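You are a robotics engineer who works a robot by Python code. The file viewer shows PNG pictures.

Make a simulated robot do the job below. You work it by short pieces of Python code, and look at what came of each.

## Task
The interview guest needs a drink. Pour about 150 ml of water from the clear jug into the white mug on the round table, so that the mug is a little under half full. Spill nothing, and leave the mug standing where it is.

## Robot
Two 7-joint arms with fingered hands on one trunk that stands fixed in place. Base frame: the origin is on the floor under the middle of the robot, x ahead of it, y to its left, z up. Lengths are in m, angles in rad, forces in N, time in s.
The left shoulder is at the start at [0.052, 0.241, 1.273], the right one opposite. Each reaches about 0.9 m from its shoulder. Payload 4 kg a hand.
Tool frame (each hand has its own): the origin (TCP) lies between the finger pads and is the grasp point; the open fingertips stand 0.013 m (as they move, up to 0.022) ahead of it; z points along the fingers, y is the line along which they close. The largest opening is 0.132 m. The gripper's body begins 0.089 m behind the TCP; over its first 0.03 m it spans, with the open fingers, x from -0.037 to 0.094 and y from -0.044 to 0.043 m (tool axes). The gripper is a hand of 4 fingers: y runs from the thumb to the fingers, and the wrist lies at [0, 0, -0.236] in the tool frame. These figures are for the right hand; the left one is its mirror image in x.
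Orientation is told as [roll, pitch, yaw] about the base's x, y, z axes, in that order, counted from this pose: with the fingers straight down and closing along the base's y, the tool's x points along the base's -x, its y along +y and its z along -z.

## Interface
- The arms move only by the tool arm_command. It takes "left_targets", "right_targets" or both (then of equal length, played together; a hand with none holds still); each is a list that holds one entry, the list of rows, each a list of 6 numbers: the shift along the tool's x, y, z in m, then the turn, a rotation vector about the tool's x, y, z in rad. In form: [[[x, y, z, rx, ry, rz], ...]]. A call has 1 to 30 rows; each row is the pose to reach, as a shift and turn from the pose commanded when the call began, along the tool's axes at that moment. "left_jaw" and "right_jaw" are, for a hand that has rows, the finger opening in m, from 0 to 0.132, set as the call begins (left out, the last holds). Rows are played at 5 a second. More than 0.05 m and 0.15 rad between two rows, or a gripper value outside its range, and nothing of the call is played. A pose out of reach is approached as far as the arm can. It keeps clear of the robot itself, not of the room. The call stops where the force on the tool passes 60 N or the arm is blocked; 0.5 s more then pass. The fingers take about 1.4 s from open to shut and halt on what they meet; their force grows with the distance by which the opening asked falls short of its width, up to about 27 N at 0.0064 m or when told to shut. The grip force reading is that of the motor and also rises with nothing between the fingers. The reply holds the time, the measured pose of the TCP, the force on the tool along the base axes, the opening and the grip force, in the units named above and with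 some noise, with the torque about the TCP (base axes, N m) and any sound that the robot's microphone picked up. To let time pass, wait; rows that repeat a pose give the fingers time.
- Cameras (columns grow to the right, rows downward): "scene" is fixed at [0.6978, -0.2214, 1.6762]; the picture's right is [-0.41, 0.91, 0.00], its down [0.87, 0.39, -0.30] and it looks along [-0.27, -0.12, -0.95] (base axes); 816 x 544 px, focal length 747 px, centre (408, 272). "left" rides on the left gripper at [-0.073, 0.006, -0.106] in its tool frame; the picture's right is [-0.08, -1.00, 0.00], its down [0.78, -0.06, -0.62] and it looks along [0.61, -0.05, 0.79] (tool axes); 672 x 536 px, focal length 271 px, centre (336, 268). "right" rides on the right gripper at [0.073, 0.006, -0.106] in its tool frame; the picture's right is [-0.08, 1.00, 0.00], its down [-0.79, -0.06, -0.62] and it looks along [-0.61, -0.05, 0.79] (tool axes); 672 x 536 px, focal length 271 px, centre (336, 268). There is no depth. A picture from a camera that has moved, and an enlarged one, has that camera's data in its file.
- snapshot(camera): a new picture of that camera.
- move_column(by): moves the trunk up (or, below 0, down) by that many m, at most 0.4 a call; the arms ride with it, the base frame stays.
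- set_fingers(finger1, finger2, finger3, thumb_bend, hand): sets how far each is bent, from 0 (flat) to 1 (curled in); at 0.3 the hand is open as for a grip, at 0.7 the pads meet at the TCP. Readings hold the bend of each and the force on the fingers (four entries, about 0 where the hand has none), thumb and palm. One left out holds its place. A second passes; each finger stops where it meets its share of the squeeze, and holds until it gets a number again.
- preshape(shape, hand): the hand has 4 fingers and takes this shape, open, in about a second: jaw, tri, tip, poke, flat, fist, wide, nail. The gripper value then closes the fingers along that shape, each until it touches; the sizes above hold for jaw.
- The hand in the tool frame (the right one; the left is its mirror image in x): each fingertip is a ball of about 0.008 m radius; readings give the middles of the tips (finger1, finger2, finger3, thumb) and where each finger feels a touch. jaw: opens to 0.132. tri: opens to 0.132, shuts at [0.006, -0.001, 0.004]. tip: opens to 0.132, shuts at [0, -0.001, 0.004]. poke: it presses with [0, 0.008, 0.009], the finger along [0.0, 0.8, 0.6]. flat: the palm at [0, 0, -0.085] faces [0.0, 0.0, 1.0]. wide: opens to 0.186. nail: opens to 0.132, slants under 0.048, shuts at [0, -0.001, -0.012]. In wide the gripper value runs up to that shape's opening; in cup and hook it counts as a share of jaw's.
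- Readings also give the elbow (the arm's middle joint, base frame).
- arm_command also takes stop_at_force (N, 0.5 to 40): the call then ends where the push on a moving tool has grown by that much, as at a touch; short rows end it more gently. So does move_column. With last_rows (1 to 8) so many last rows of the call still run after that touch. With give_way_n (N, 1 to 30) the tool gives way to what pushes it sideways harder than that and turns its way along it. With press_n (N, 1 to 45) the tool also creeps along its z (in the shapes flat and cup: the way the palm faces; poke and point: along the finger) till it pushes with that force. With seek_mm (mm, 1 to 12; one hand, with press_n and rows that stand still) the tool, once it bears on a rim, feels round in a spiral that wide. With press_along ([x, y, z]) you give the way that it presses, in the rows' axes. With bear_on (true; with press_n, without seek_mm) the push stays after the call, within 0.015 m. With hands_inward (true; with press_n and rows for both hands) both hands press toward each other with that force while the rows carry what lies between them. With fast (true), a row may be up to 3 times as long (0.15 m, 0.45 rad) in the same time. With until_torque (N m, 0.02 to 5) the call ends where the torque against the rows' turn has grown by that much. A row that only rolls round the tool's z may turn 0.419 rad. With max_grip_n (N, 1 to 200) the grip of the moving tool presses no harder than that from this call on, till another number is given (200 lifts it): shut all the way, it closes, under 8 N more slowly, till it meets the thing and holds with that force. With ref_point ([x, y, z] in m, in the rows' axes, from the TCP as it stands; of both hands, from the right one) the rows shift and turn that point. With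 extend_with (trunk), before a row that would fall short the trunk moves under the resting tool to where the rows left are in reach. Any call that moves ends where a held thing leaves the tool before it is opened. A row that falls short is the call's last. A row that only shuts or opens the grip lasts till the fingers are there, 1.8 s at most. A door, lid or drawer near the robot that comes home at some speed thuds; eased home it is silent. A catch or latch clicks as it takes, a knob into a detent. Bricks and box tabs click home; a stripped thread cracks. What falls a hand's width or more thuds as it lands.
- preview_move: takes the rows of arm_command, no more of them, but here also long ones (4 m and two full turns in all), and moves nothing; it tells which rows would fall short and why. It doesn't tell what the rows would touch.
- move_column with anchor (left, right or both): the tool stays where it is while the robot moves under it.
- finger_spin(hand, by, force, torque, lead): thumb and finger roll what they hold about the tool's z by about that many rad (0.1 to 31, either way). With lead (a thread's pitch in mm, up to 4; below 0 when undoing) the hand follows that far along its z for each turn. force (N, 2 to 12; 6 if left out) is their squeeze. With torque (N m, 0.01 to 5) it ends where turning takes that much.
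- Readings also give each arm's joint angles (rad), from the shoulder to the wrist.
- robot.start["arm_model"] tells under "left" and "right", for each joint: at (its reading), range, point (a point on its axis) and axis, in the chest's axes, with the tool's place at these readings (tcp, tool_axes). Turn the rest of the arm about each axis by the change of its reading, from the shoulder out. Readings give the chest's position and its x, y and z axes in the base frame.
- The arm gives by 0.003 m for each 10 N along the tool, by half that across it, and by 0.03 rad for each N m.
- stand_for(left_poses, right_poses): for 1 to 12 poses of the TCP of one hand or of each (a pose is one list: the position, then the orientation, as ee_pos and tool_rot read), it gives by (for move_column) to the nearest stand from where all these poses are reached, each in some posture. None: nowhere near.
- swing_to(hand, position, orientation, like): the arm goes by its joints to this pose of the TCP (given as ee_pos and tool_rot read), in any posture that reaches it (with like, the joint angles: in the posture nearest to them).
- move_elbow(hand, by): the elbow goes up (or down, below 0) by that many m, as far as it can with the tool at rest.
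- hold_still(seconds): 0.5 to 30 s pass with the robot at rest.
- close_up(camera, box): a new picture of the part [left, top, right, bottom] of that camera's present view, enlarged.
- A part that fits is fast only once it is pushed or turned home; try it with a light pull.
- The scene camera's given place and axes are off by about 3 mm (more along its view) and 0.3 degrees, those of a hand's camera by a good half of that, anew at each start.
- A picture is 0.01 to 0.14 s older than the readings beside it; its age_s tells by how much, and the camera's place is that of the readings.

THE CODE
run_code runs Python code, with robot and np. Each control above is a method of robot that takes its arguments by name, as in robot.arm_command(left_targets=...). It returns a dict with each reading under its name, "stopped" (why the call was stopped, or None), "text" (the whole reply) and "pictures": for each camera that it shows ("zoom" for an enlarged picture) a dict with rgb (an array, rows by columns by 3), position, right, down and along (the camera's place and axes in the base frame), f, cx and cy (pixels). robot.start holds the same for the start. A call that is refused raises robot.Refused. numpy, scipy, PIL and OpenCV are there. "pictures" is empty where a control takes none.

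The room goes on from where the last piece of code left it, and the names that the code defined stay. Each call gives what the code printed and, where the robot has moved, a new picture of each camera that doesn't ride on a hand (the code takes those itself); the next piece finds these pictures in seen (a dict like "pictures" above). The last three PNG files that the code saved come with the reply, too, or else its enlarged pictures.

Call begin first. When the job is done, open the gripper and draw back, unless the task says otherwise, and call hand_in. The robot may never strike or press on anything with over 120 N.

Request:
begin()

```text
The code runs in /workdir/runs/start0.
t: 0.0
left_ee_pos: [0.5274, -0.0604, 1.0609]
left_tool_rot: [0.0, 0.002, -0.002]
left_contact_force: [1.3, 0.0, -0.1]
left_torque: [-0.02, 0.0, -0.03]
left_gripper_width: 0.1316
left_gripper_force: 0.0
left_shape: jaw
left_bend: [0.3, 0.3, 0.3, 0.3]
left_finger forces: [0.0, 0.0, 0.1, 0.0, 0.1, 0.0]
left_fingertips: [[-0.0231, 0.0743, 0.0044], [-0.0002, 0.074, 0.005], [0.0232, 0.0737, 0.0049], [-0.0006, -0.0763, 0.0043]]
left_joint angles: [1.969, -0.033, 1.066, 1.299, 2.117, 1.223, -0.44]
left_elbow: [0.3752, 0.2034, 1.3896]
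right_ee_pos: [0.3298, -0.3221, 1.0163]
right_tool_rot: [0.0, -0.001, -0.002]
right_contact_force: [0.8, 0.7, 0.4]
right_torque: [0.02, 0.01, 0.02]
right_gripper_width: 0.1322
right_gripper_force: 0.0
right_shape: jaw
right_bend: [0.3, 0.3, 0.3, 0.3]
right_finger forces: [0.0, 0.1, 0.0, 0.1, 0.0, 0.0]
right_fingertips: [[0.0226, 0.0743, 0.005], [-0.0001, 0.0743, 0.0045], [-0.0234, 0.0745, 0.0052], [-0.0003, -0.0757, 0.0042]]
right_joint angles: [2.515, -0.244, -0.445, 2.424, -1.957, 0.482, 0.187]
right_elbow: [0.2741, -0.1704, 1.5286]
trunk travel left (down, up): [-0.284, 0.067]
chest position: [0.0315, -0.0003, 1.2728]
chest axes: [[1.0, -0.0002, -0.0087], [0.0002, 1.0, 0.0], [0.0087, 0.0, 1.0]]
at 0 s; pictures: scene
```

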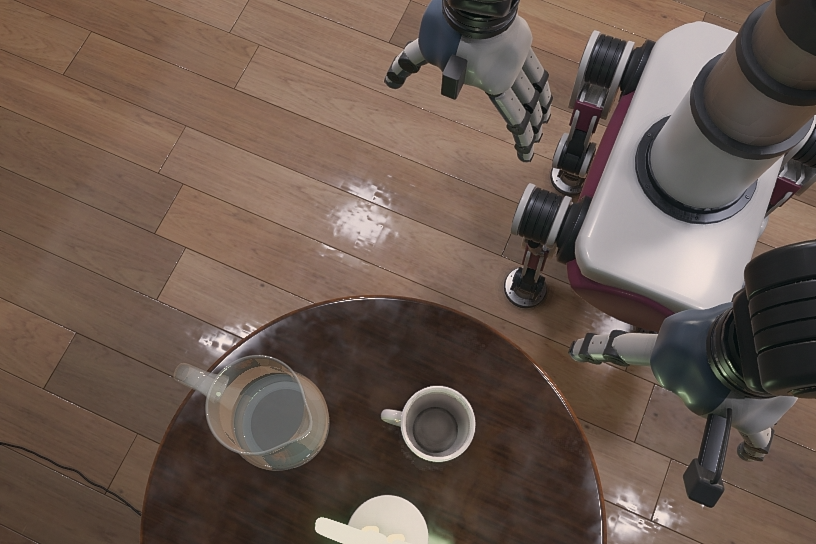

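```python
from PIL import Image
import json
print(robot.start.keys())
print(robot.start["arm_model"])
def save(p,name):
    Image.fromarray(np.asarray(p['rgb']).astype(np.uint8)).save(name)
r=robot.snapshot(camera='left'); L0=r['pictures']['left']; save(L0,'l0.png')
r=robot.snapshot(camera='right'); R0=r['pictures']['right']; save(R0,'r0.png')
r=robot.close_up(camera='scene',box=[150,320,510,544]); Z0=r['pictures']['zoom']; save(Z0,'z0.png')
for p in (L0,R0,Z0,robot.start['pictures']['scene']):
    print({k:v for k,v in p.items() if k!='rgb'}, p['rgb'].shape)
```

```text
dict_keys(['stopped', 'text', 't', 'left_ee_pos', 'left_tool_rot', 'left_contact_force', 'left_torque', 'left_gripper_width', 'left_gripper_force', 'left_shape', 'left_bend', 'left_finger forces', 'left_fingertips', 'left_joint angles', 'left_elbow', 'right_ee_pos', 'right_tool_rot', 'right_contact_force', 'right_torque', 'right_gripper_width', 'right_gripper_force', 'right_shape', 'right_bend', 'right_finger forces', 'right_fingertips', 'right_joint angles', 'right_elbow', 'trunk travel left (down, up)', 'chest position', 'chest axes', 'pictures', 'arm_model'])
{'left': {'at': [1.96873, -0.03229, 1.0657, 1.29905, 2.11691, 1.224, -0.4393], 'range': [[-1.15192, 2.96706], [-0.40143, 2.56563], [-2.56563, 2.56563], [0.03491, 2.51327], [-2.86234, 2.86234], [-2.00713, 2.00713], [-3.00197, 3.00197]], 'point': [[0.02, 0.1702, 0.0], [0.02, 0.2412, 0.0], [0.1149, 0.2378, 0.0399], [0.3411, 0.2035, 0.119], [0.4076, 0.1234, 0.1], [0.4944, -0.06, 0.0276], [0.4949, -0.06, -0.0274]], 'axis': [[0.0, -1.0, 0.0], [-0.3876, 0.0, 0.9218], [-0.9214, 0.0324, -0.3874], [0.3536, 0.4837, -0.8007], [-0.4029, 0.8512, 0.3363], [0.905, 0.4252, 0.0079], [-0.0087, 0.0001, 1.0]], 'slides': [False, False, False, False, False, False, False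], 'tcp': [0.4965, -0.06, -0.2087], 'tool_axes': [[-1.0, 0.0001, -0.0087], [0.0001, 1.0, -0.0001], [0.0087, -0.0001, -1.0]]}, 'right': {'at': [2.51572, -0.24365, -0.44471, 2.42374, -1.95582, 0.48258, 0.18623], 'range': [[-1.15192, 2.96706], [-0.40143, 2.56563], [-2.56563, 2.56563], [0.03491, 2.51327], [-2.86234, 2.86234], [-2.00713, 2.00713], [-3.00197, 3.00197]], 'point': [[0.02, -0.1702, 0.0], [0.02, -0.2412, 0.0], [0.0785, -0.2164, 0.081], [0.2392, -0.1711, 0.2564], [0.2782, -0.2221, 0.1722], [0.2982, -0.3204, -0.0184], [0.2987, -0.3204, -0.0734]], 'axis': [[0.0, -1.0, 0.0], [0.8105, 0.0, -0.5858], [0.5685, 0.2412, 0.7865], [0.2211, 0.8761, -0.4284], [0.0931, -0.4563, -0.885], [0.9827, 0.1848, 0.0081], [0.0083, -0.0002, -1.0]], 'slides': [False, False, False, False, False, False, False], 'tcp': [0.3002, -0.3205, -0.2547], 'tool_axes': [[-1.0, 0.0003, -0.0083], [0.0003, 1.0, -0.0002], [0.0083, -0.0002, -1.0]]}}
{'position': array([ 0.5996, -0.053 ,  1.167 ]), 'right': array([ 7.580e-02, -9.971e-01,  4.000e-04]), 'down': array([-0.7844, -0.0593,  0.6174]), 'along': array([-0.6156, -0.0472, -0.7867]), 'f': 270.7, 'cx': 336.0, 'cy': 268.0, 'age_s': 0.018} (536, 672, 3)
{'position': array([ 0.257 , -0.3144,  1.1231]), 'right': array([ 0.0784,  0.997 , -0.002 ]), 'down': array([ 0.7851, -0.0606,  0.6165]), 'along': array([ 0.6145, -0.0499, -0.7874]), 'f': 270.7, 'cx': 336.0, 'cy': 268.0, 'age_s': 0.023} (536, 672, 3)
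{'position': array([ 0.6978, -0.2214,  1.6762]), 'right': array([-0.4086,  0.9127,  0.    ]), 'down': array([ 0.8714,  0.3901, -0.2975]), 'along': array([-0.2715, -0.1216, -0.9547]), 'f': 1693.9, 'cx': 584.8, 'cy': -72.5, 'age_s': 0.033} (544, 816, 3)
{'position': array([ 0.6978, -0.2214,  1.6762]), 'right': array([-0.4086,  0.9127,  0.    ]), 'down': array([ 0.8714,  0.3901, -0.2975]), 'along': array([-0.2715, -0.1216, -0.9547]), 'f': 747.3, 'cx': 408.0, 'cy': 272.0, 'age_s': 0.033} (544, 816, 3)
at 0 s; pictures: l0.png, r0.png, z0.png
```

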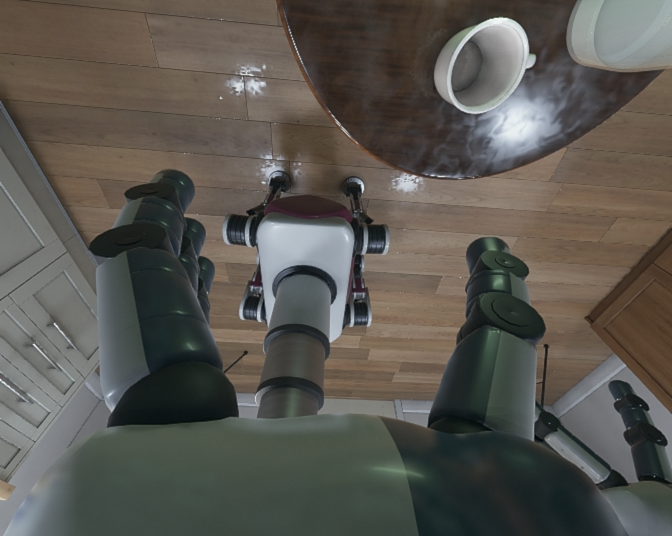

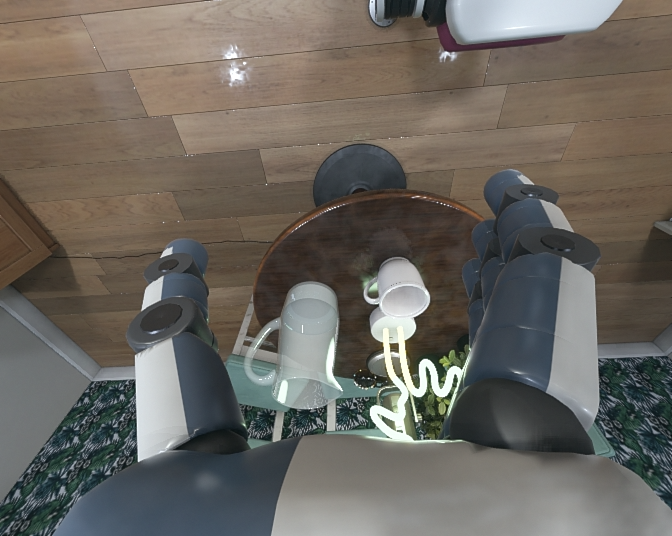

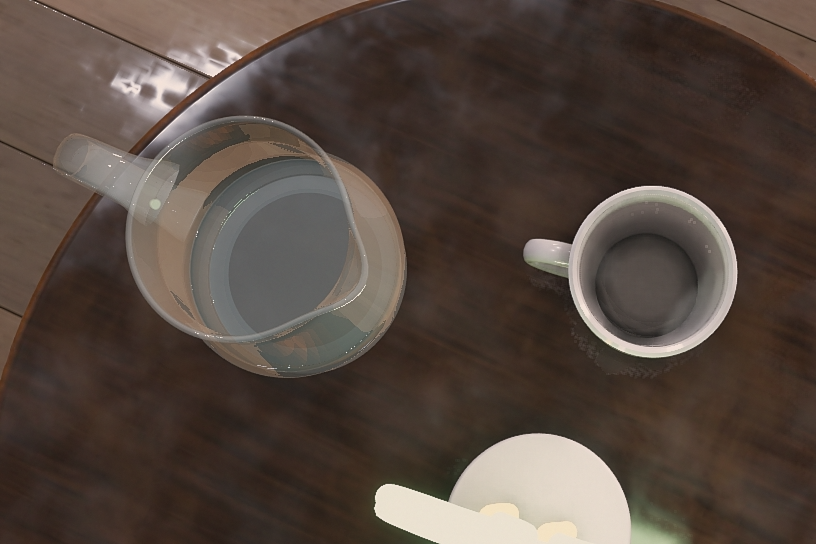

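```python
r=robot.close_up(camera='right',box=[225,240,465,450]); Z1=r['pictures']['zoom']; save(Z1,'z1.png')
r=robot.close_up(camera='left',box=[420,0,672,160]); Z2=r['pictures']['zoom']; save(Z2,'z2.png')
r=robot.close_up(camera='scene',box=[160,340,340,480]); Z3=r['pictures']['zoom']; save(Z3,'z3.png')
for p in (Z1,Z2,Z3):
    print({k:v for k,v in p.items() if k!='rgb'}, p['rgb'].shape)
```

```text
{'position': array([ 0.257 , -0.3144,  1.1231]), 'right': array([ 0.0784,  0.997 , -0.002 ]), 'down': array([ 0.7851, -0.0606,  0.6165]), 'along': array([ 0.6145, -0.0499, -0.7874]), 'f': 691.0, 'cx': 313.0, 'cy': 71.5, 'age_s': 0.023} (536, 672, 3)
{'position': array([ 0.5996, -0.053 ,  1.167 ]), 'right': array([ 7.580e-02, -9.971e-01,  4.000e-04]), 'down': array([-0.7844, -0.0593,  0.6174]), 'along': array([-0.6156, -0.0472, -0.7867]), 'f': 721.9, 'cx': -224.0, 'cy': 714.7, 'age_s': 0.018} (536, 672, 3)
{'position': array([ 0.6978, -0.2214,  1.6762]), 'right': array([-0.4086,  0.9127,  0.    ]), 'down': array([ 0.8714,  0.3901, -0.2975]), 'along': array([-0.2715, -0.1216, -0.9547]), 'f': 2903.8, 'cx': 1021.9, 'cy': -264.2, 'age_s': 0.033} (544, 816, 3)
at 0 s; pictures: z1.png, z2.png, z3.png
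```

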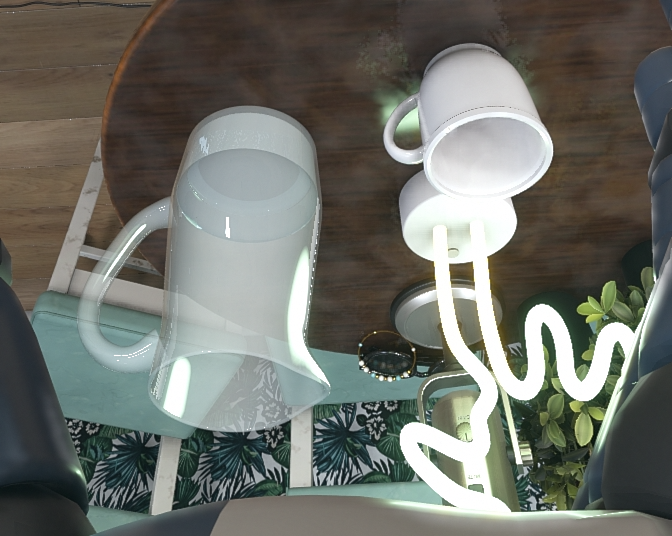

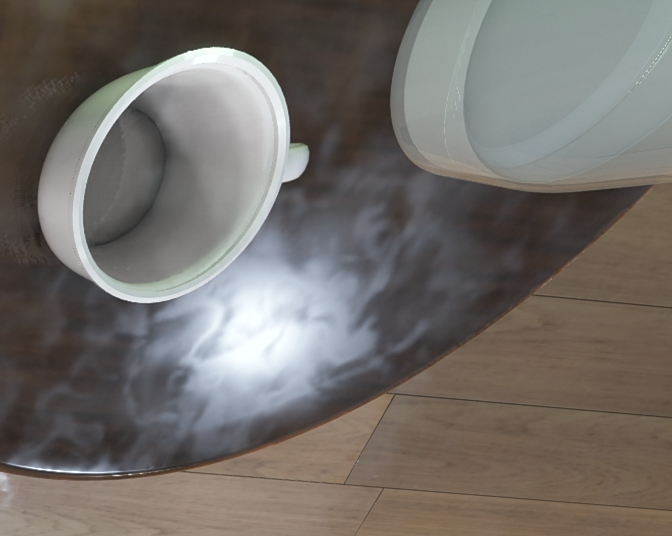

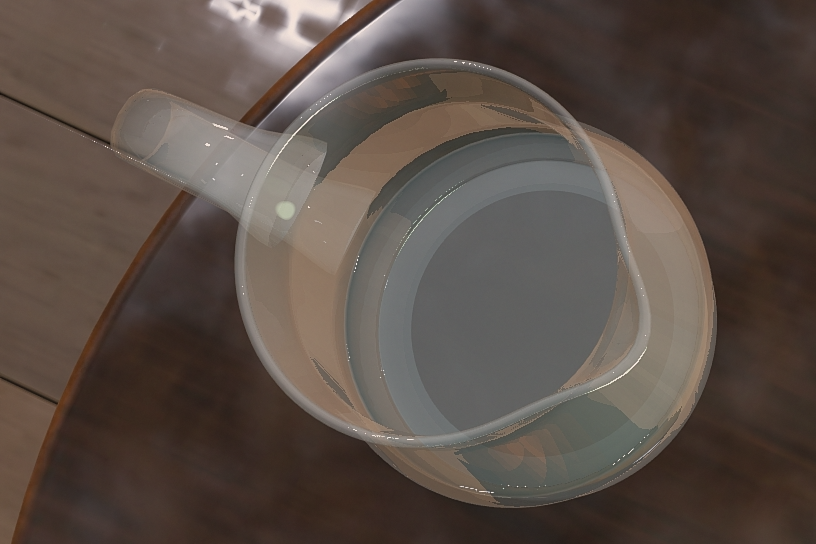

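```python
import cv2
from scipy.optimize import least_squares
from scipy.spatial.transform import Rotation as Rot
np.set_printoptions(precision=4,suppress=True,linewidth=150)
S0=robot.start['pictures']['scene']
def ray(p,u,v):
    d=np.array(p['along'])+(u-p['cx'])/p['f']*np.array(p['right'])+(v-p['cy'])/p['f']*np.array(p['down'])
    return np.array(p['position']),d/np.linalg.norm(d)
def proj(p,P):
    d=np.atleast_2d(P)-np.array(p['position'])
    z=d@np.array(p['along'])
    return np.c_[p['cx']+p['f']*(d@np.array(p['right']))/z,p['cy']+p['f']*(d@np.array(p['down']))/z]
def onz(p,u,v,z):
    o,d=ray(p,u,v); return o+d*(z-o[2])/d[2]
def tri(*obs):
    A=np.zeros((3,3));b=np.zeros(3)
    for p,u,v in obs:
        o,d=ray(p,u,v);M=np.eye(3)-np.outer(d,d);A+=M;b+=M@o
    P=np.linalg.solve(A,b)
    return P,[np.round(proj(p,P)[0]-[u,v],1) for p,u,v in obs]
def fitcirc(obs,x0):
    def res(x):
        out=[]
        for p,pts in obs:
            for u,v in pts:
                P=onz(p,u,v,x[2]); out.append(np.hypot(P[0]-x[0],P[1]-x[1])-x[3])
        return np.array(out)
    s=least_squares(res,x0); return s.x,np.round(s.fun*1000,1)
print('mug rim',fitcirc([(Z0,[(569,270),(737,270),(653,186),(653,357),(593,211),(712,331)]),(Z1,[(423,160),(553,152),(487,106),(487,198)]),(Z2,[(215,47),(290,130),(140,303),(73,215)])],[0.6,-0.25,0.85,0.04]))
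print('table',fitcirc([(S0,[(141,530),(380,296),(606,520),(200,375),(540,365)]),(R0,[(253,300),(385,189),(290,225),(470,207)]),(L0,[(278,0),(330,120),(450,179),(560,147),(650,85)])],[0.7,-0.3,0.75,0.3]))
print('spout',tri((Z3,643,355),(Z1,331,388)))
print('mug handle',tri((Z0,524,253),(Z1,384,138),(Z2,309,153)))
print('jug rim',fitcirc([(Z3,[(235,280),(450,59),(400,447),(290,130),(560,103),(280,388)]),(Z1,[(148,390),(230,352),(230,432),(180,362)])],[0.6,-0.45,0.95,0.05]))
```

```text
mug rim (array([ 0.5994, -0.2251,  0.7882,  0.0436]), array([ 1.5, -1.8, -0.1,  0. ,  1. , -1.9, -2. ,  2.4,  1. ,  0.3,  0.5, -0.8, -0.5,  0.5]))
table (array([ 0.7312, -0.2533,  0.6858,  0.2922]), array([-0. , -0.6, -0.3,  4.6,  1.8, -3.5,  1.6, -2.1,  1.4, -2.6,  1.9, -1.6, -3.7,  3.1]))
spout (array([ 0.6733, -0.3383,  0.908 ]), [array([6.6, 3. ]), array([-3.1,  0.6])])
mug handle (array([ 0.6156, -0.293 ,  0.7512]), [array([ 2. , -0.1]), array([-3.3,  2.2]), array([-5.1,  1.5])])
jug rim (array([ -134.2864, -1150.2361,     1.2008,  1157.7859]), array([-14.5,  -4.9,  23.4, -20.9,  14.8,   1.7,  11.3,  -7.7,  -6.4,   3.1]))
at 0 s; pictures: none, as the robot has not moved
```

```python
RZ=np.diag([-1.,1,-1])
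def rpy2R(r): return Rot.from_euler('xyz',r).as_matrix()@RZ
def R2rpy(R): return Rot.from_matrix(R@RZ).as_euler('xyz')
AM=robot.start['arm_model']
def fk(hand,q,rd=None):
    rd=rd or last
    m=AM[hand]; R=np.eye(3); t=np.zeros(3); pts=[]
    for i in range(7):
        ax=np.array(m['axis'][i]);ax=ax/np.linalg.norm(ax);p=np.array(m['point'][i])
        pts.append(R@p+t)
        Ri=Rot.from_rotvec(ax*(q[i]-m['at'][i])).as_matrix()
        t=t+R@(p-Ri@p); R=R@Ri
    C=np.array(rd['chest axes']).T; c=np.array(rd['chest position'])
    return C@(R@np.array(m['tcp'])+t)+c, C@R@np.array(m['tool_axes']).T, np.array([C@p+c for p in pts])
last=robot.start
print(fk('right',last['right_joint angles']))
def fitcirc(obs,x0):
    def res(x):
        out=[]
        for p,pts in obs:
            for u,v in pts:
                P=onz(p,u,v,x[2]); out.append(np.hypot(P[0]-x[0],P[1]-x[1])-x[3])
        return np.array(out)
    x0=np.array(x0,float)
    s=least_squares(res,x0,bounds=(x0-0.1,x0+0.1)); return s.x,np.round(s.fun*1000,1)
print('jug rim',fitcirc([(Z3,[(235,280),(450,59),(400,447),(290,130),(560,103),(280,388)]),(Z1,[(148,390),(230,352),(230,432),(180,362)])],[0.66,-0.41,0.91,0.05]))
print('jug base',fitcirc([(Z3,[(716,310),(530,507),(680,190),(650,455)]),(Z1,[(247,106),(200,122),(300,125)])],[0.66,-0.41,0.70,0.06]))
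print('handle',tri((Z3,115,125),(Z1,79,320)))
print('lamp base top',fitcirc([(Z0,[(540,433),(630,515),(455,490),(600,455)]),(Z1,[(400,215),(515,215),(460,263)])],[0.72,-0.24,0.72,0.05]))
print('lamp tip',tri((Z0,388,498),(Z1,408,435)))
```

```text
(array([ 0.329 , -0.3211,  1.0153]), array([[-1.0001,  0.0004, -0.0017],
       [ 0.0004,  1.    , -0.0013],
       [ 0.0017, -0.0013, -1.0001]]), array([[ 0.0515, -0.1705,  1.2726],
       [ 0.0515, -0.2415,  1.2726],
       [ 0.1107, -0.2167,  1.3531],
       [ 0.2731, -0.1713,  1.5269],
       [ 0.3112, -0.2224,  1.4424],
       [ 0.3294, -0.3208,  1.2516],
       [ 0.3293, -0.3208,  1.1966]]))
jug rim (array([ 0.6725, -0.4015,  0.9106,  0.0498]), array([ 1.9,  1.7, -0.3,  1.6,  0.7,  1.1, -2.2,  1.1, -1.9, -3.7]))
jug base (array([ 0.6696, -0.4033,  0.7071,  0.0567]), array([-2.8,  2.4,  2.6, -2.4,  1. , -2.4,  1.6]))
handle (array([ 0.6758, -0.5133,  0.8516]), [array([5.1, 4.1]), array([-2.9,  0.6])])
lamp base top (array([ 0.7444, -0.2281,  0.7314,  0.0511]), array([ 0.1, -1.2, -2.1,  0.8,  1.6,  0. ,  0.7]))
lamp tip (array([ 0.7485, -0.29  ,  0.904 ]), [array([3.9, 1.4]), array([-2.6,  0.5])])
at 0 s; pictures: none, as the robot has not moved
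```

```python
def handR(yaw,tilt=0.,pitch=0.):
    # tool z horizontal at yaw (pitch>0: down), x up; tilt: roll about z axis so that top leans to the left
    z=np.array([np.cos(yaw)*np.cos(pitch),np.sin(yaw)*np.cos(pitch),-np.sin(pitch)])
    y=np.array([np.sin(yaw),-np.cos(yaw),0]); x=np.cross(y,z)
    R=np.c_[x,y,z]
    a=np.array([np.cos(yaw),np.sin(yaw),0])
    return Rot.from_rotvec(-a*tilt).as_matrix()@R
def ik(hand,P,R,q0,w=0.02):
    rg=np.array(AM[hand]['range'])
    def res(q):
        p,r,_=fk(hand,q)
        return np.r_[(p-P)*10,Rot.from_matrix(r@R.T).as_rotvec()*3,w*(q-q0)]
    s=least_squares(res,np.clip(q0,rg[:,0]+.02,rg[:,1]-.02),bounds=(rg[:,0]+.01,rg[:,1]-.01))
    return s.x,np.linalg.norm(s.fun[:6])
rng=np.random.default_rng(0)
rg=np.array(AM['right']['range'])
for P,R in [((0.47,-0.41,0.83),handR(0)),((0.69,-0.402,0.80),handR(0)),((0.60,-0.36,0.87),handR(0,1.45))]:
    print(P,R2rpy(R))
    for k in range(7):
        q,e=ik('right',np.array(P),R,rng.uniform(rg[:,0],rg[:,1]))
        if e<0.01: print(q,fk('right',q)[2][3])
print(robot.stand_for(right_poses=[[0.47,-0.41,0.83,*R2rpy(handR(0))],[0.69,-0.402,0.80,*R2rpy(handR(0))],[0.60,-0.36,0.87,*R2rpy(handR(0,1.45))]]))
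```

```text
solution.py:74: UserWarning: Gimbal lock detected. Setting third angle to zero since it is not possible to uniquely determine all angles.
(0.47, -0.41, 0.83) [3.1416 1.5708 0.    ]
[ 0.7274  1.0558  1.1106  1.5827 -1.2331  1.3945  1.0945] [ 0.1682 -0.5268  1.1187]
[ 0.7513  1.0498  1.0757  1.583  -1.2208  1.4078  1.0992] [ 0.172  -0.5259  1.12  ]
[ 0.062   1.0538  2.0438  1.5834 -1.5332  1.0519  1.0249] [ 0.0756 -0.5265  1.0805]
(0.69, -0.402, 0.8) [3.1416 1.5708 0.    ]
[ 0.9386  0.5162  0.8548  0.6988  2.2026 -1.0777 -1.6208] [ 0.2879 -0.391   1.0715]
[ 0.6984  0.5882  1.6158  0.6992 -1.5127  0.8572  1.425 ] [ 0.245  -0.4067  1.0403]
(0.6, -0.36, 0.87) [ 1.5708  0.1208 -1.5708]
[ 1.2368  0.757   0.6505  1.5082  2.3255 -1.4031  2.8487] [ 0.2902 -0.4638  1.1618]
[ 0.0695 -0.177  -2.5556  1.5082 -1.5835 -0.5744 -1.6505] [ 0.0975 -0.1977  0.934 ]
[ 1.0411 -0.3914 -1.0028  1.5081  0.655   1.5209  0.9761] [ 0.3238 -0.1343  1.0909]
[ 1.4005  0.1684 -0.1551  1.5082 -0.1374  1.7115  0.2857] [ 0.3783 -0.3037  1.183 ]
{'stopped': None, 'text': 'by: -0.2', 'by': -0.2, 'pictures': {}}
at 0 s; pictures: scene
```

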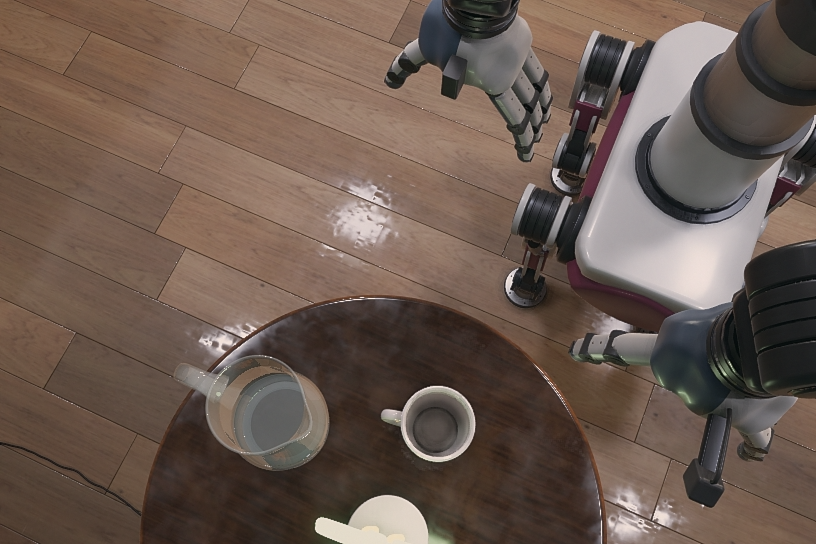

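```python
import warnings; warnings.filterwarnings('ignore')
def show(r,hands=('right',)):
    global last
    if 'right_ee_pos' in r: last=r
    print('t',r.get('t'),'stopped',r.get('stopped'))
    for h in hands:
        print(h,'pos',r[h+'_ee_pos'],'rot',r[h+'_tool_rot'],'F',r[h+'_contact_force'],'T',r[h+'_torque'],'w',r[h+'_gripper_width'],'gf',r[h+'_gripper_force'],'q',r[h+'_joint angles'],'elbow',r[h+'_elbow'])
P=np.array([0.42,-0.45,1.05]);R=handR(0,0,0.3)
q,e=ik('right',P,R,np.array([0.5,0.9,1.3,1.9,-1.3,1.1,1.1]));print(q,e,fk('right',q)[2][3])
r=robot.swing_to(hand='right',position=P.tolist(),orientation=R2rpy(R).tolist(),like=q.tolist())
print(r['text']);show(r)
```

```text
[ 0.6     1.9062  1.6962  2.4051 -0.8953  0.7493  0.789 ] 0.0004152838172035299 [ 0.0075 -0.5755  1.345 ]
t: 4.7
left_ee_pos: [0.5273, -0.0603, 1.0612]
left_tool_rot: [0.0, 0.002, -0.002]
left_contact_force: [-0.5, -0.1, -0.5]
left_torque: [-0.01, 0.02, 0.02]
left_gripper_width: 0.1316
left_gripper_force: 0.1
left_shape: jaw
left_bend: [0.3, 0.3, 0.3, 0.3]
left_finger forces: [0.0, 0.0, 0.1, 0.0, 0.1, 0.1]
left_fingertips: [[-0.0231, 0.0743, 0.0044], [-0.0002, 0.074, 0.005], [0.0232, 0.0737, 0.0049], [-0.0006, -0.0763, 0.0043]]
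left_joint angles: [1.974, -0.03, 1.072, 1.3, 2.117, 1.232, -0.438]
left_elbow: [0.3736, 0.2034, 1.3868]
right_ee_pos: [0.4195, -0.4508, 1.05]
right_tool_rot: [-0.005, 1.274, 3.137]
right_contact_force: [-0.1, 0.1, -0.4]
right_torque: [0.04, 0.01, 0.01]
right_gripper_width: 0.1322
right_gripper_force: 0.0
right_shape: jaw
right_bend: [0.3, 0.3, 0.3, 0.3]
right_finger forces: [0.0, 0.1, 0.0, 0.1, 0.0, 0.0]
right_fingertips: [[0.0226, 0.0743, 0.005], [-0.0001, 0.0743, 0.0045], [-0.0234, 0.0745, 0.0052], [-0.0003, -0.0757, 0.0042]]
right_joint angles: [0.689, 1.915, 1.634, 2.412, -0.88, 0.719, 0.763]
right_elbow: [-0.002, -0.5757, 1.3434]
trunk travel left (down, up): [-0.284, 0.067]
chest position: [0.0336, -0.0008, 1.2706]
chest axes: [[0.9999, 0.0, -0.01], [0.0, 1.0, -0.0001], [0.01, 0.0001, 0.9999]]
t 4.7 stopped None
right pos [0.4195, -0.4508, 1.05] rot [-0.005, 1.274, 3.137] F [-0.1, 0.1, -0.4] T [0.04, 0.01, 0.01] w 0.1322 gf 0.0 q [0.689, 1.915, 1.634, 2.412, -0.88, 0.719, 0.763] elbow [-0.002, -0.5757, 1.3434]
at 5 s; pictures: scene
```

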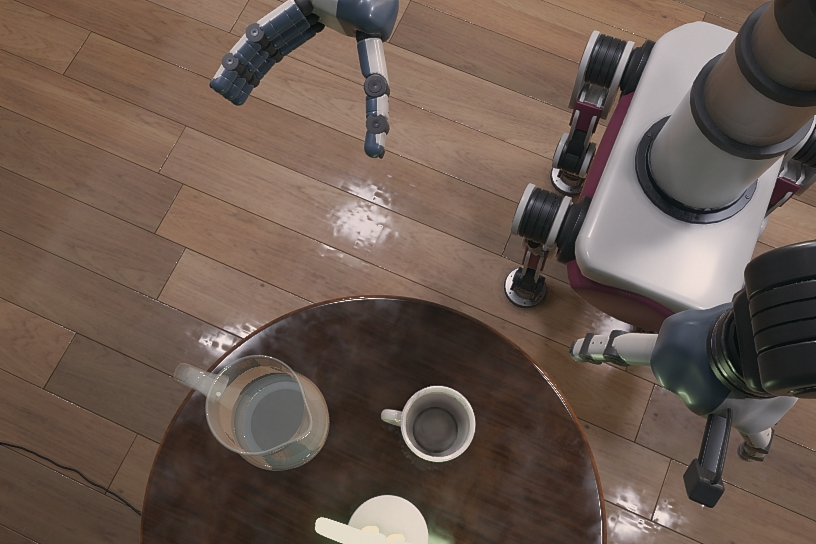

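```python
r=robot.move_column(by=-0.17,anchor='left'); show(r,('left','right')); print(r['chest position'],r['chest axes'])
r=robot.snapshot(camera='right'); R1=r['pictures']['right']; save(R1,'r1.png')
r=robot.snapshot(camera='left'); L1=r['pictures']['left']; save(L1,'l1.png')
```

```text
t 8.0 stopped None
left pos [0.5248, -0.0607, 1.061] rot [0.0, 0.001, -0.002] F [-0.3, 0.7, -0.3] T [0.01, -0.01, -0.01] w 0.1316 gf 0.0 q [2.534, 0.066, 1.319, 1.436, 2.244, 1.496, -0.314] elbow [0.408, 0.236, 1.3009]
right pos [0.4193, -0.4492, 0.8808] rot [-0.003, 1.274, 3.137] F [0.4, 0.4, -0.6] T [-0.01, 0.0, 0.03] w 0.1322 gf 0.0 q [1.639, 2.224, 1.016, 2.512, -1.042, 0.44, 0.648] elbow [-0.0585, -0.5269, 1.1275]
[0.1077, 0.0005, 1.1046] [[0.953, 0.0, -0.3031], [0.0, 1.0, 0.0001], [0.3031, -0.0001, 0.953]]
at 8 s; pictures: scene, r1.png, l1.png
```

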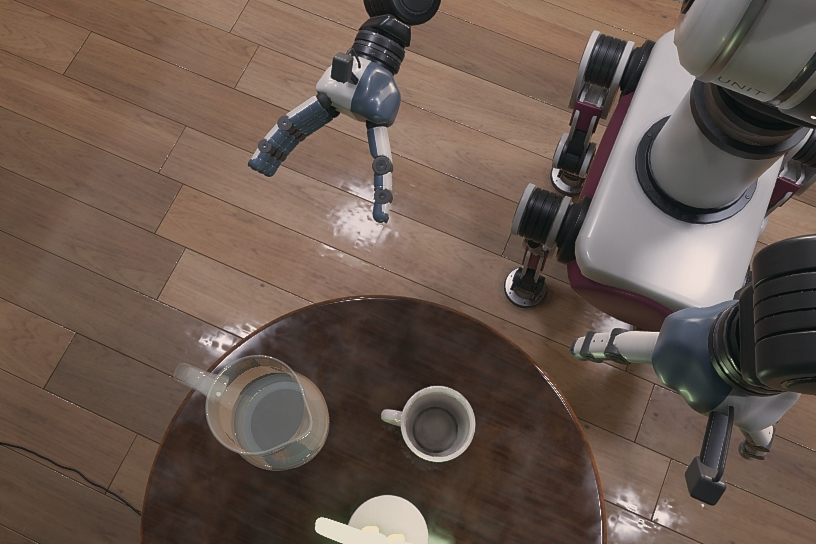

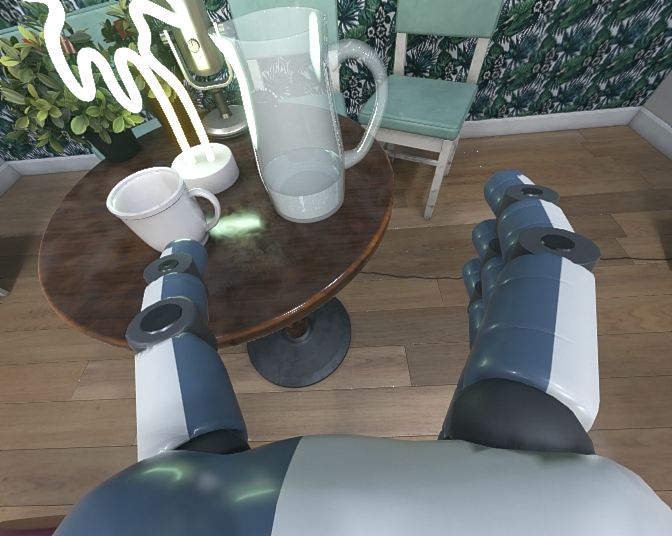

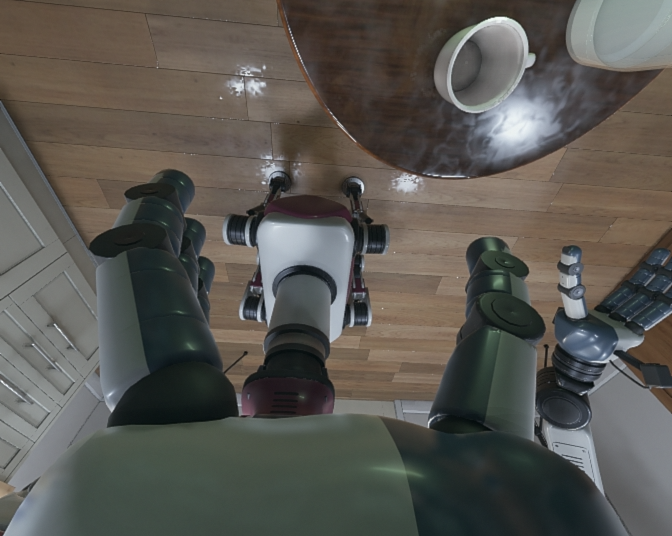

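```python
CMD={}
def meas(h,r=None):
    r=r or last
    return np.array(r[h+'_ee_pos']),rpy2R(r[h+'_tool_rot'])
for h in('left','right'): CMD[h]=meas(h)
def rows_for(h,poses):
    P0,R0_=CMD[h]
    return [[*(R0_.T@(P-P0)),*Rot.from_matrix(R0_.T@R).as_rotvec()] for P,R in poses]
def interp(h,P,R,step=0.02,ang=0.08,smooth=True,nmin=2):
    P0,R0_=CMD[h]; P=np.array(P,float)
    rv=Rot.from_matrix(R0_.T@R).as_rotvec()
    n=int(np.ceil(max(np.linalg.norm(P-P0)/step,np.linalg.norm(rv)/ang)*(1.5 if smooth else 1))); n=max(n,nmin)
    s=np.arange(1,n+1)/n
    if smooth: s=s*s*(3-2*s)
    return [(P0+(P-P0)*k,R0_@Rot.from_rotvec(rv*k).as_matrix()) for k in s]
def play(h,poses,quiet=False,**kw):
    global last
    for i in range(0,len(poses),30):
        ch=poses[i:i+30]
        rows=[[float(x) for x in row] for row in rows_for(h,ch)]
        r=robot.arm_command(**{h+'_targets':[rows]},**kw); last=r
        if r['stopped']:
            print('STOPPED',r['stopped']); CMD[h]=meas(h,r); break
        CMD[h]=ch[-1]
    if not quiet:
        show(r,(h,)); p,Rm=meas(h,r); print('err',p-poses[-1][0],Rot.from_matrix(Rm@poses[-1][1].T).as_rotvec())
        ex=[l for l in r['text'].split('\n') if not l.startswith(('left_','right_','t:','chest','trunk'))]
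        if ex: print(ex)
    return r
def goto(h,P,R,step=0.02,ang=0.08,quiet=False,**kw): return play(h,interp(h,P,R,step,ang),quiet,**kw)
def snap(c,name=None):
    p=robot.snapshot(camera=c)['pictures'][c]
    if name: save(p,name)
    return p
def zoom(c,box,name=None):
    p=robot.close_up(camera=c,box=[int(b) for b in box])['pictures']['zoom']
    if name: save(p,name)
    return p
r=goto('right',(0.49,-0.41,0.80),handR(0))
R2=snap('right','r2.png')
```

```text
t 10.2 stopped None
right pos [0.4904, -0.4101, 0.7983] rot [-2.697, 1.571, 0.444] F [0.3, 1.1, -0.7] T [0.02, 0.02, -0.01] w 0.1323 gf 0.0 q [1.939, 1.262, 0.166, 2.152, -1.19, 1.557, 0.97] elbow [0.2342, -0.5665, 1.0758]
err [ 0.0004 -0.0001 -0.0017] [-0.0001  0.0002 -0.0006]
["right joints allow a turn about the tool's z of: [2.094, -4.189]"]
at 10 s; pictures: scene, r2.png
```

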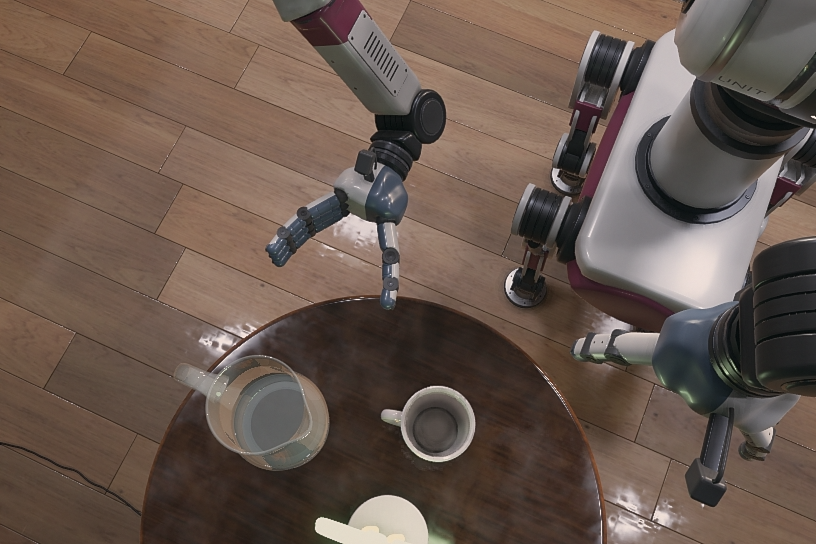

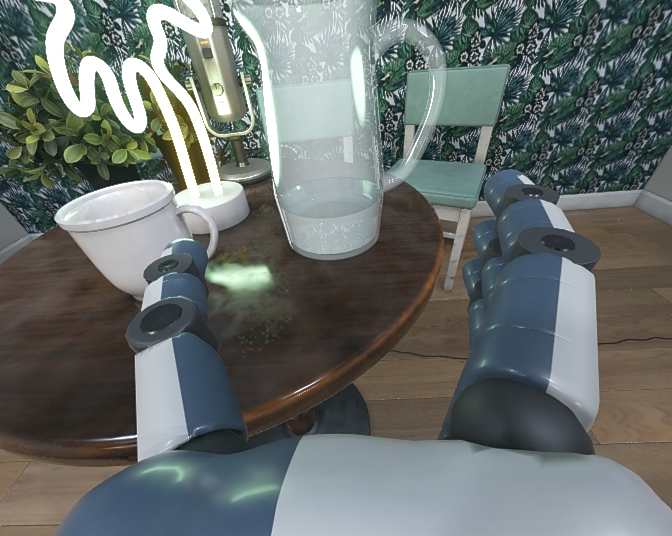

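```python
r=goto('right',(0.49,-0.40,0.80),handR(0,0,-0.25))
R3=snap('right')
def rect(p,org,eu,ev,ur,vr,s=2500,grid=0.01,name=None,lab=0.05):
    us=np.arange(ur[0],ur[1],1/s);vs=np.arange(vr[1],vr[0],-1/s)
    U,V=np.meshgrid(us,vs)
    P=np.array(org)+U[...,None]*np.array(eu)+V[...,None]*np.array(ev)
    uv=proj(p,P.reshape(-1,3)).reshape(*U.shape,2).astype(np.float32)-0.5
    im=cv2.remap(np.asarray(p['rgb']).astype(np.uint8),uv[...,0],uv[...,1],cv2.INTER_CUBIC).copy()
    if grid:
        for u in np.arange(np.ceil(ur[0]/grid),ur[1]/grid)*grid:
            x=int(round((u-ur[0])*s)); big=abs(u/lab-round(u/lab))<1e-6
            cv2.line(im,(x,0),(x,14 if big else 6),(255,255,0),1)
            if big: cv2.putText(im,'%.2f'%u,(x-15,28),0,0.4,(255,255,0),1)
        for v in np.arange(np.ceil(vr[0]/grid),vr[1]/grid)*grid:
            y=int(round((vr[1]-v)*s)); big=abs(v/lab-round(v/lab))<1e-6
            cv2.line(im,(0,y),(14 if big else 6,y),(255,255,0),1)
            if big: cv2.putText(im,'%.2f'%v,(16,y+4),0,0.4,(255,255,0),1)
    if name: Image.fromarray(im).save(name)
    return im
def boxof(p,pts,m=5):
    uv=proj(p,np.array(pts)); H,W=p['rgb'].shape[:2]
    return [max(0,uv[:,0].min()-m),max(0,uv[:,1].min()-m),min(W,uv[:,0].max()+m),min(H,uv[:,1].max()+m)]
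b=boxof(R3,[[0.672,y,z] for y in(-0.53,-0.32) for z in (0.66,0.93)]);print(b)
Z4=zoom('right',b,'z4.png')
_=rect(Z4,(0.672,-0.402,0),(0,-1,0),(0,0,1),(-0.10,0.14),(0.65,0.94),s=3000,name='rect4.png')
print(Z4['position'])
```

```text
t 11.7 stopped None
right pos [0.4918, -0.4009, 0.7983] rot [3.127, 1.324, -0.013] F [0.3, -0.1, 0.1] T [-0.01, -0.03, -0.02] w 0.1323 gf 0.1 q [1.583, 1.121, 0.429, 1.981, -1.272, 1.859, 0.988] elbow [0.2749, -0.5476, 1.0237]
err [ 0.0018 -0.0009 -0.0017] [-0.0036  0.0032  0.0011]
["right joints allow a turn about the tool's z of: [1.92, -4.014]"]
[np.float64(235.9362530478678), np.float64(23.413282241675944), np.float64(482.241338154913), np.float64(310.6051554279254)]
[ 0.3691 -0.4061  0.8442]
at 12 s; pictures: scene, z4.png, rect4.png
```

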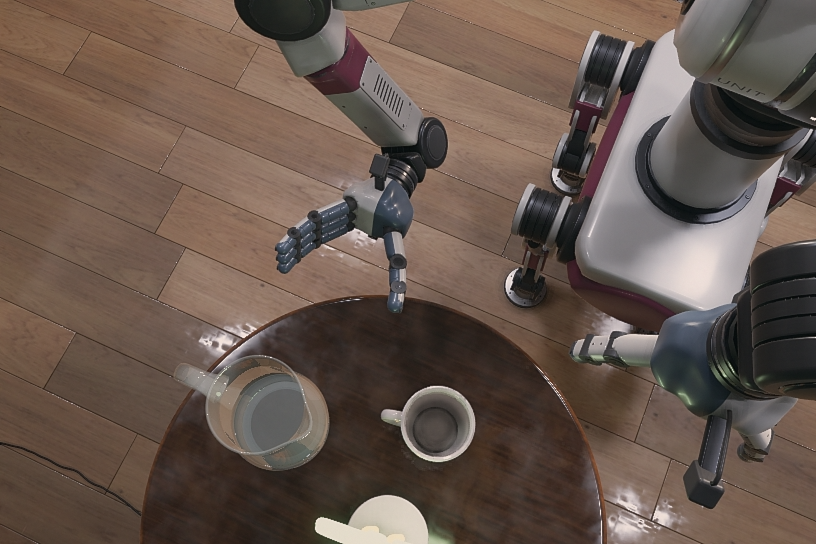

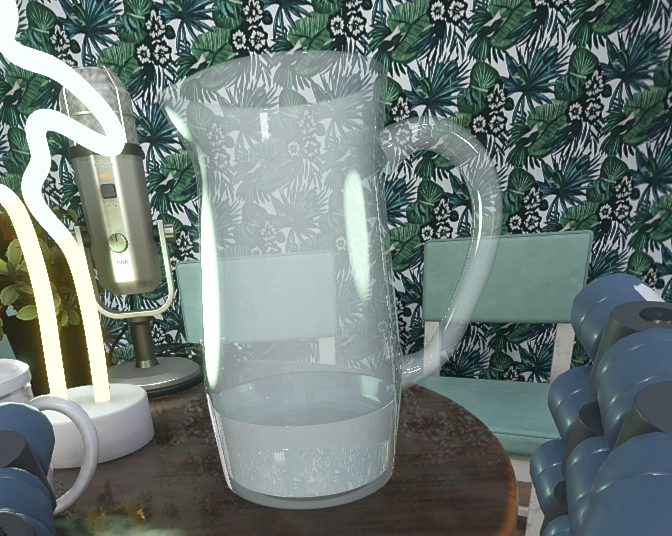

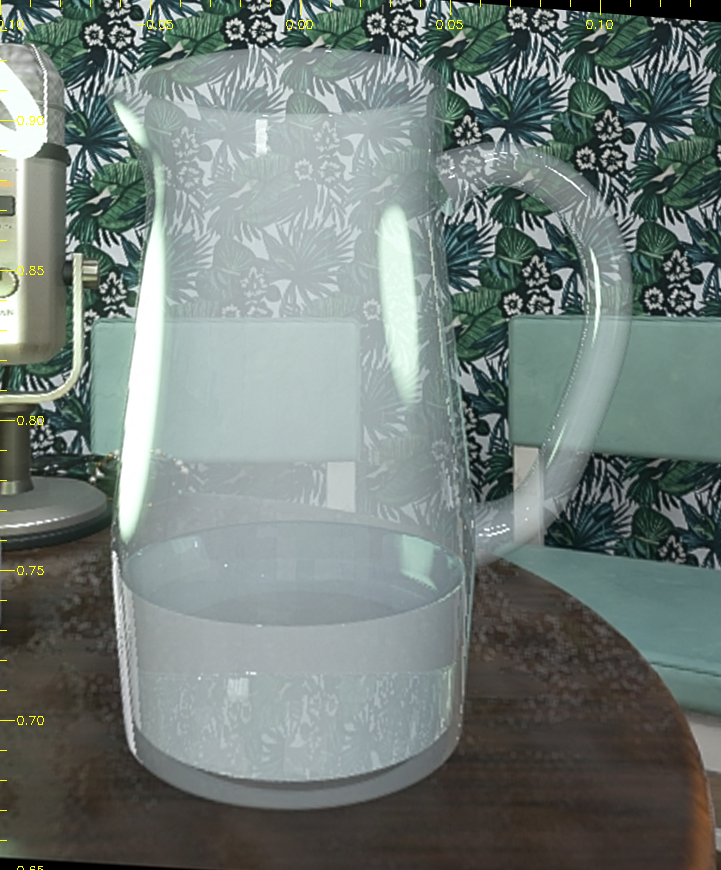

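```python
r=goto('right',(0.46,-0.235,0.79),handR(0,0,-0.1))
R4=snap('right')
b=boxof(R4,[[0.60,y,z] for y in(-0.31,-0.16) for z in (0.67,0.82)]);print(b)
Z5=zoom('right',b)
_=rect(Z5,(0.60,-0.225,0),(0,-1,0),(0,0,1),(-0.07,0.09),(0.67,0.82),s=5000,name='rect5.png')
b=boxof(R4,[[0.672,y,z] for y in(-0.53,-0.32) for z in (0.66,0.93)]);print(b)
Z6=zoom('right',b)
save(R4,'r4.png')
c=np.array([0.672,-0.4005,0]); d=c-Z6['position']; d[2]=0; d/=np.linalg.norm(d)
_=rect(Z6,c,(d[1],-d[0],0),(0,0,1),(-0.10,0.14),(0.65,0.94),s=3000,name='rect6.png')
print(Z5['position'],d)
```

```text
t 14.8 stopped None
right pos [0.4604, -0.2362, 0.7911] rot [-3.126, 1.471, 0.015] F [0.1, 0.3, -0.1] T [-0.03, 0.0, 0.0] w 0.1323 gf 0.0 q [1.093, 0.949, 0.984, 2.238, -1.271, 1.801, 0.435] elbow [0.2713, -0.5043, 0.9281]
err [ 0.0004 -0.0012  0.0011] [ 0.0016  0.0002 -0.0005]
["right joints allow a turn about the tool's z of: [2.618, -3.491]"]
[np.float64(243.21407332530765), np.float64(130.82300839347545), np.float64(426.46048884099184), np.float64(292.9480754710271)]
[np.float64(399.80927075291356), 0, 672, np.float64(260.8761751051303)]
[ 0.3451 -0.2413  0.8539] [ 0.8991 -0.4378  0.    ]
at 15 s; pictures: scene, rect5.png, r4.png, rect6.png
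```

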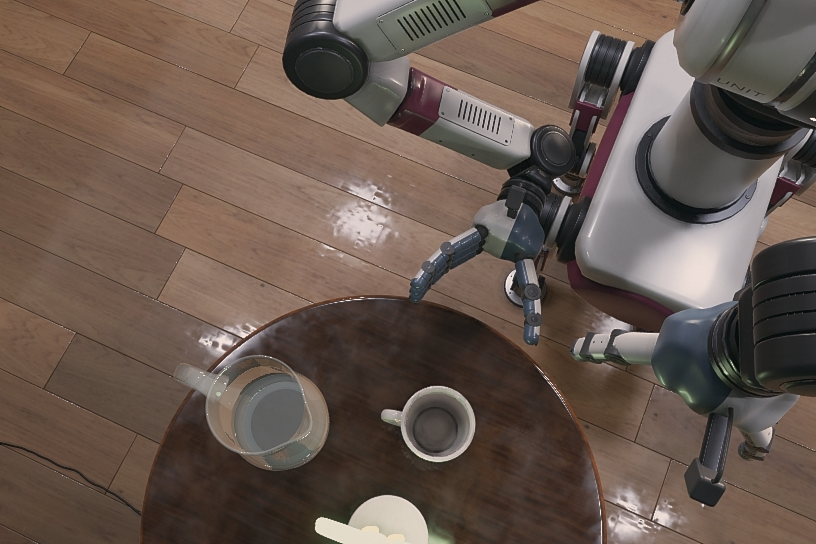

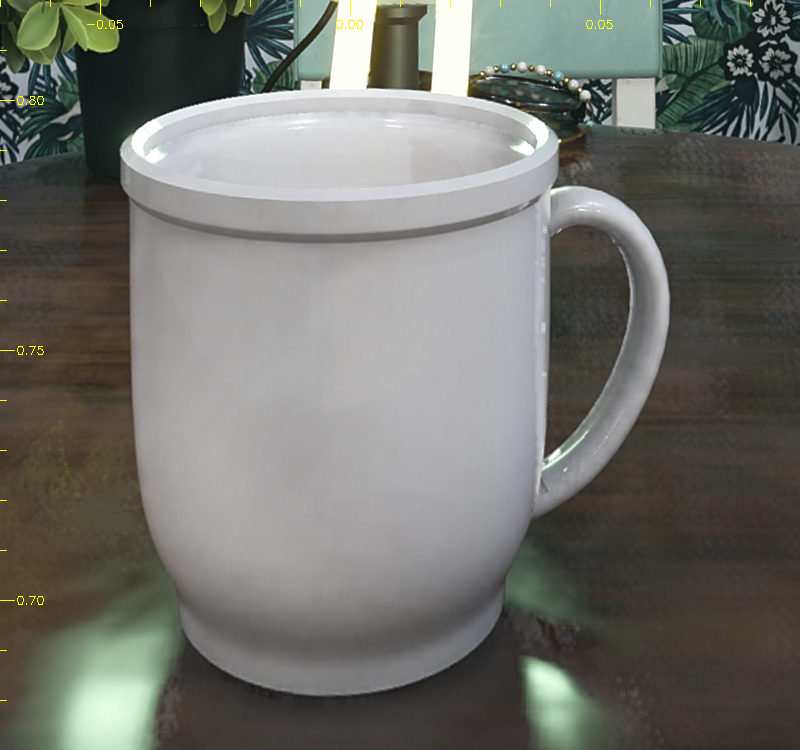

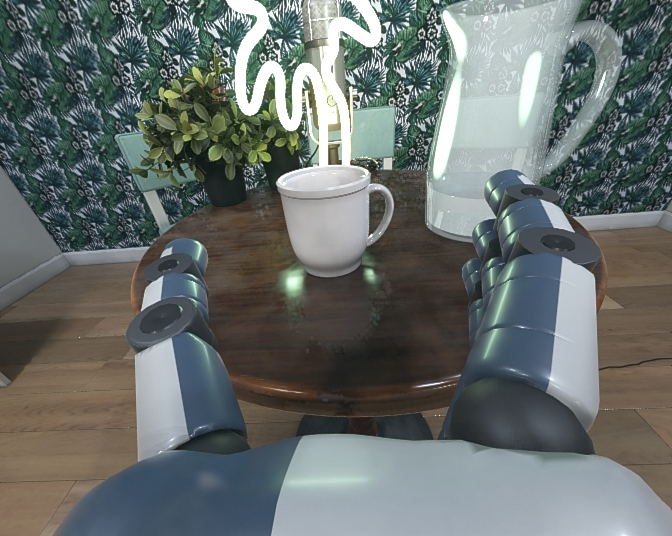

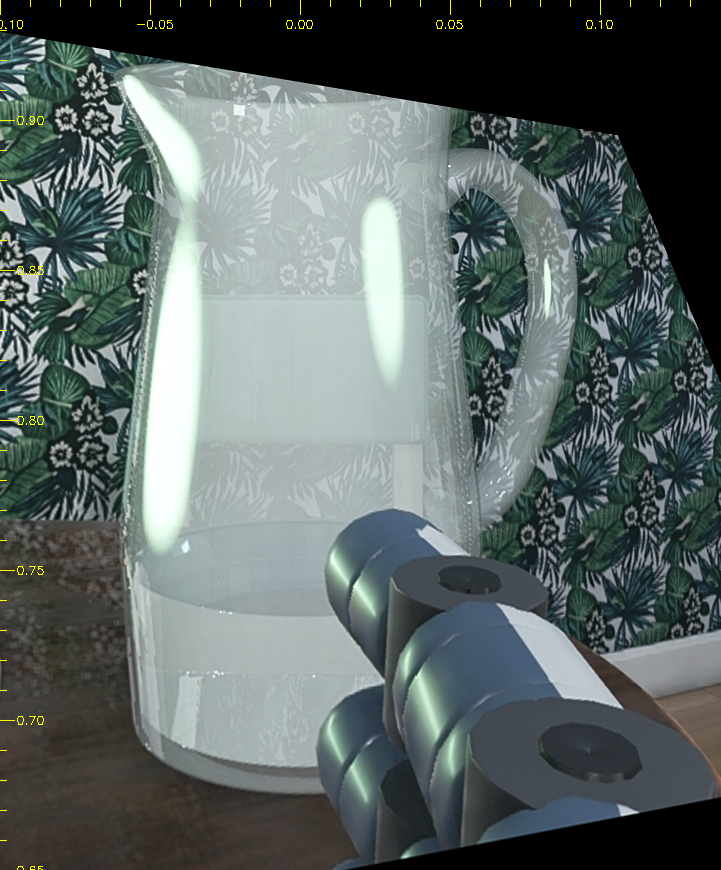

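```python
r=goto('right',(0.50,-0.4005,0.83),handR(0))
CMD['left']=meas('left')
RL=rpy2R([0,0,np.pi/2])
r=goto('left',(0.57,-0.085,0.99),RL)
L2=snap('left','l2.png'); print(L2['position'])
MUG=np.array([0.60,-0.223,0.792])
def boxc(p,P,rad,asp=None):
    uv=proj(p,P)[0]; d=(np.array(P)-p['position'])@p['along']; k=p['f']*rad/d
    H,W=p['rgb'].shape[:2]
    return [max(0,uv[0]-k*W/H),max(0,uv[1]-k),min(W,uv[0]+k*W/H),min(H,uv[1]+k)]
ZL0=zoom('left',boxc(L2,MUG-[0,0,0.01],0.06),'zl0.png')
ZS0=zoom('scene',boxc(S0,MUG,0.055),'zs0.png')
```

```text
t 17.8 stopped None
right pos [0.5004, -0.4003, 0.8285] rot [2.053, 1.566, -1.086] F [-0.9, 0.0, 0.0] T [-0.01, 0.02, 0.01] w 0.1323 gf 0.1 q [1.374, 1.539, 0.965, 2.246, -1.257, 1.237, 0.817] elbow [0.1529, -0.583, 1.0669]
err [ 0.0004  0.0002 -0.0015] [-0.0042 -0.0022  0.0026]
["right joints allow a turn about the tool's z of: [2.094, -3.665]"]
t 24.2 stopped None
left pos [0.5693, -0.084, 0.9887] rot [0.002, 0.002, 1.573] F [0.5, -0.7, -0.2] T [0.0, 0.02, -0.02] w 0.1316 gf 0.0 q [2.534, -0.103, 1.03, 1.293, 2.403, 1.29, 1.084] elbow [0.4041, 0.1797, 1.2893]
err [-0.0007  0.001  -0.0013] [-0.002   0.002   0.0022]
["left joints allow a turn about the tool's z of: [4.189, -1.745]"]
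[ 0.5628 -0.01    1.0951]
at 24 s; pictures: scene, l2.png, zl0.png, zs0.png
```

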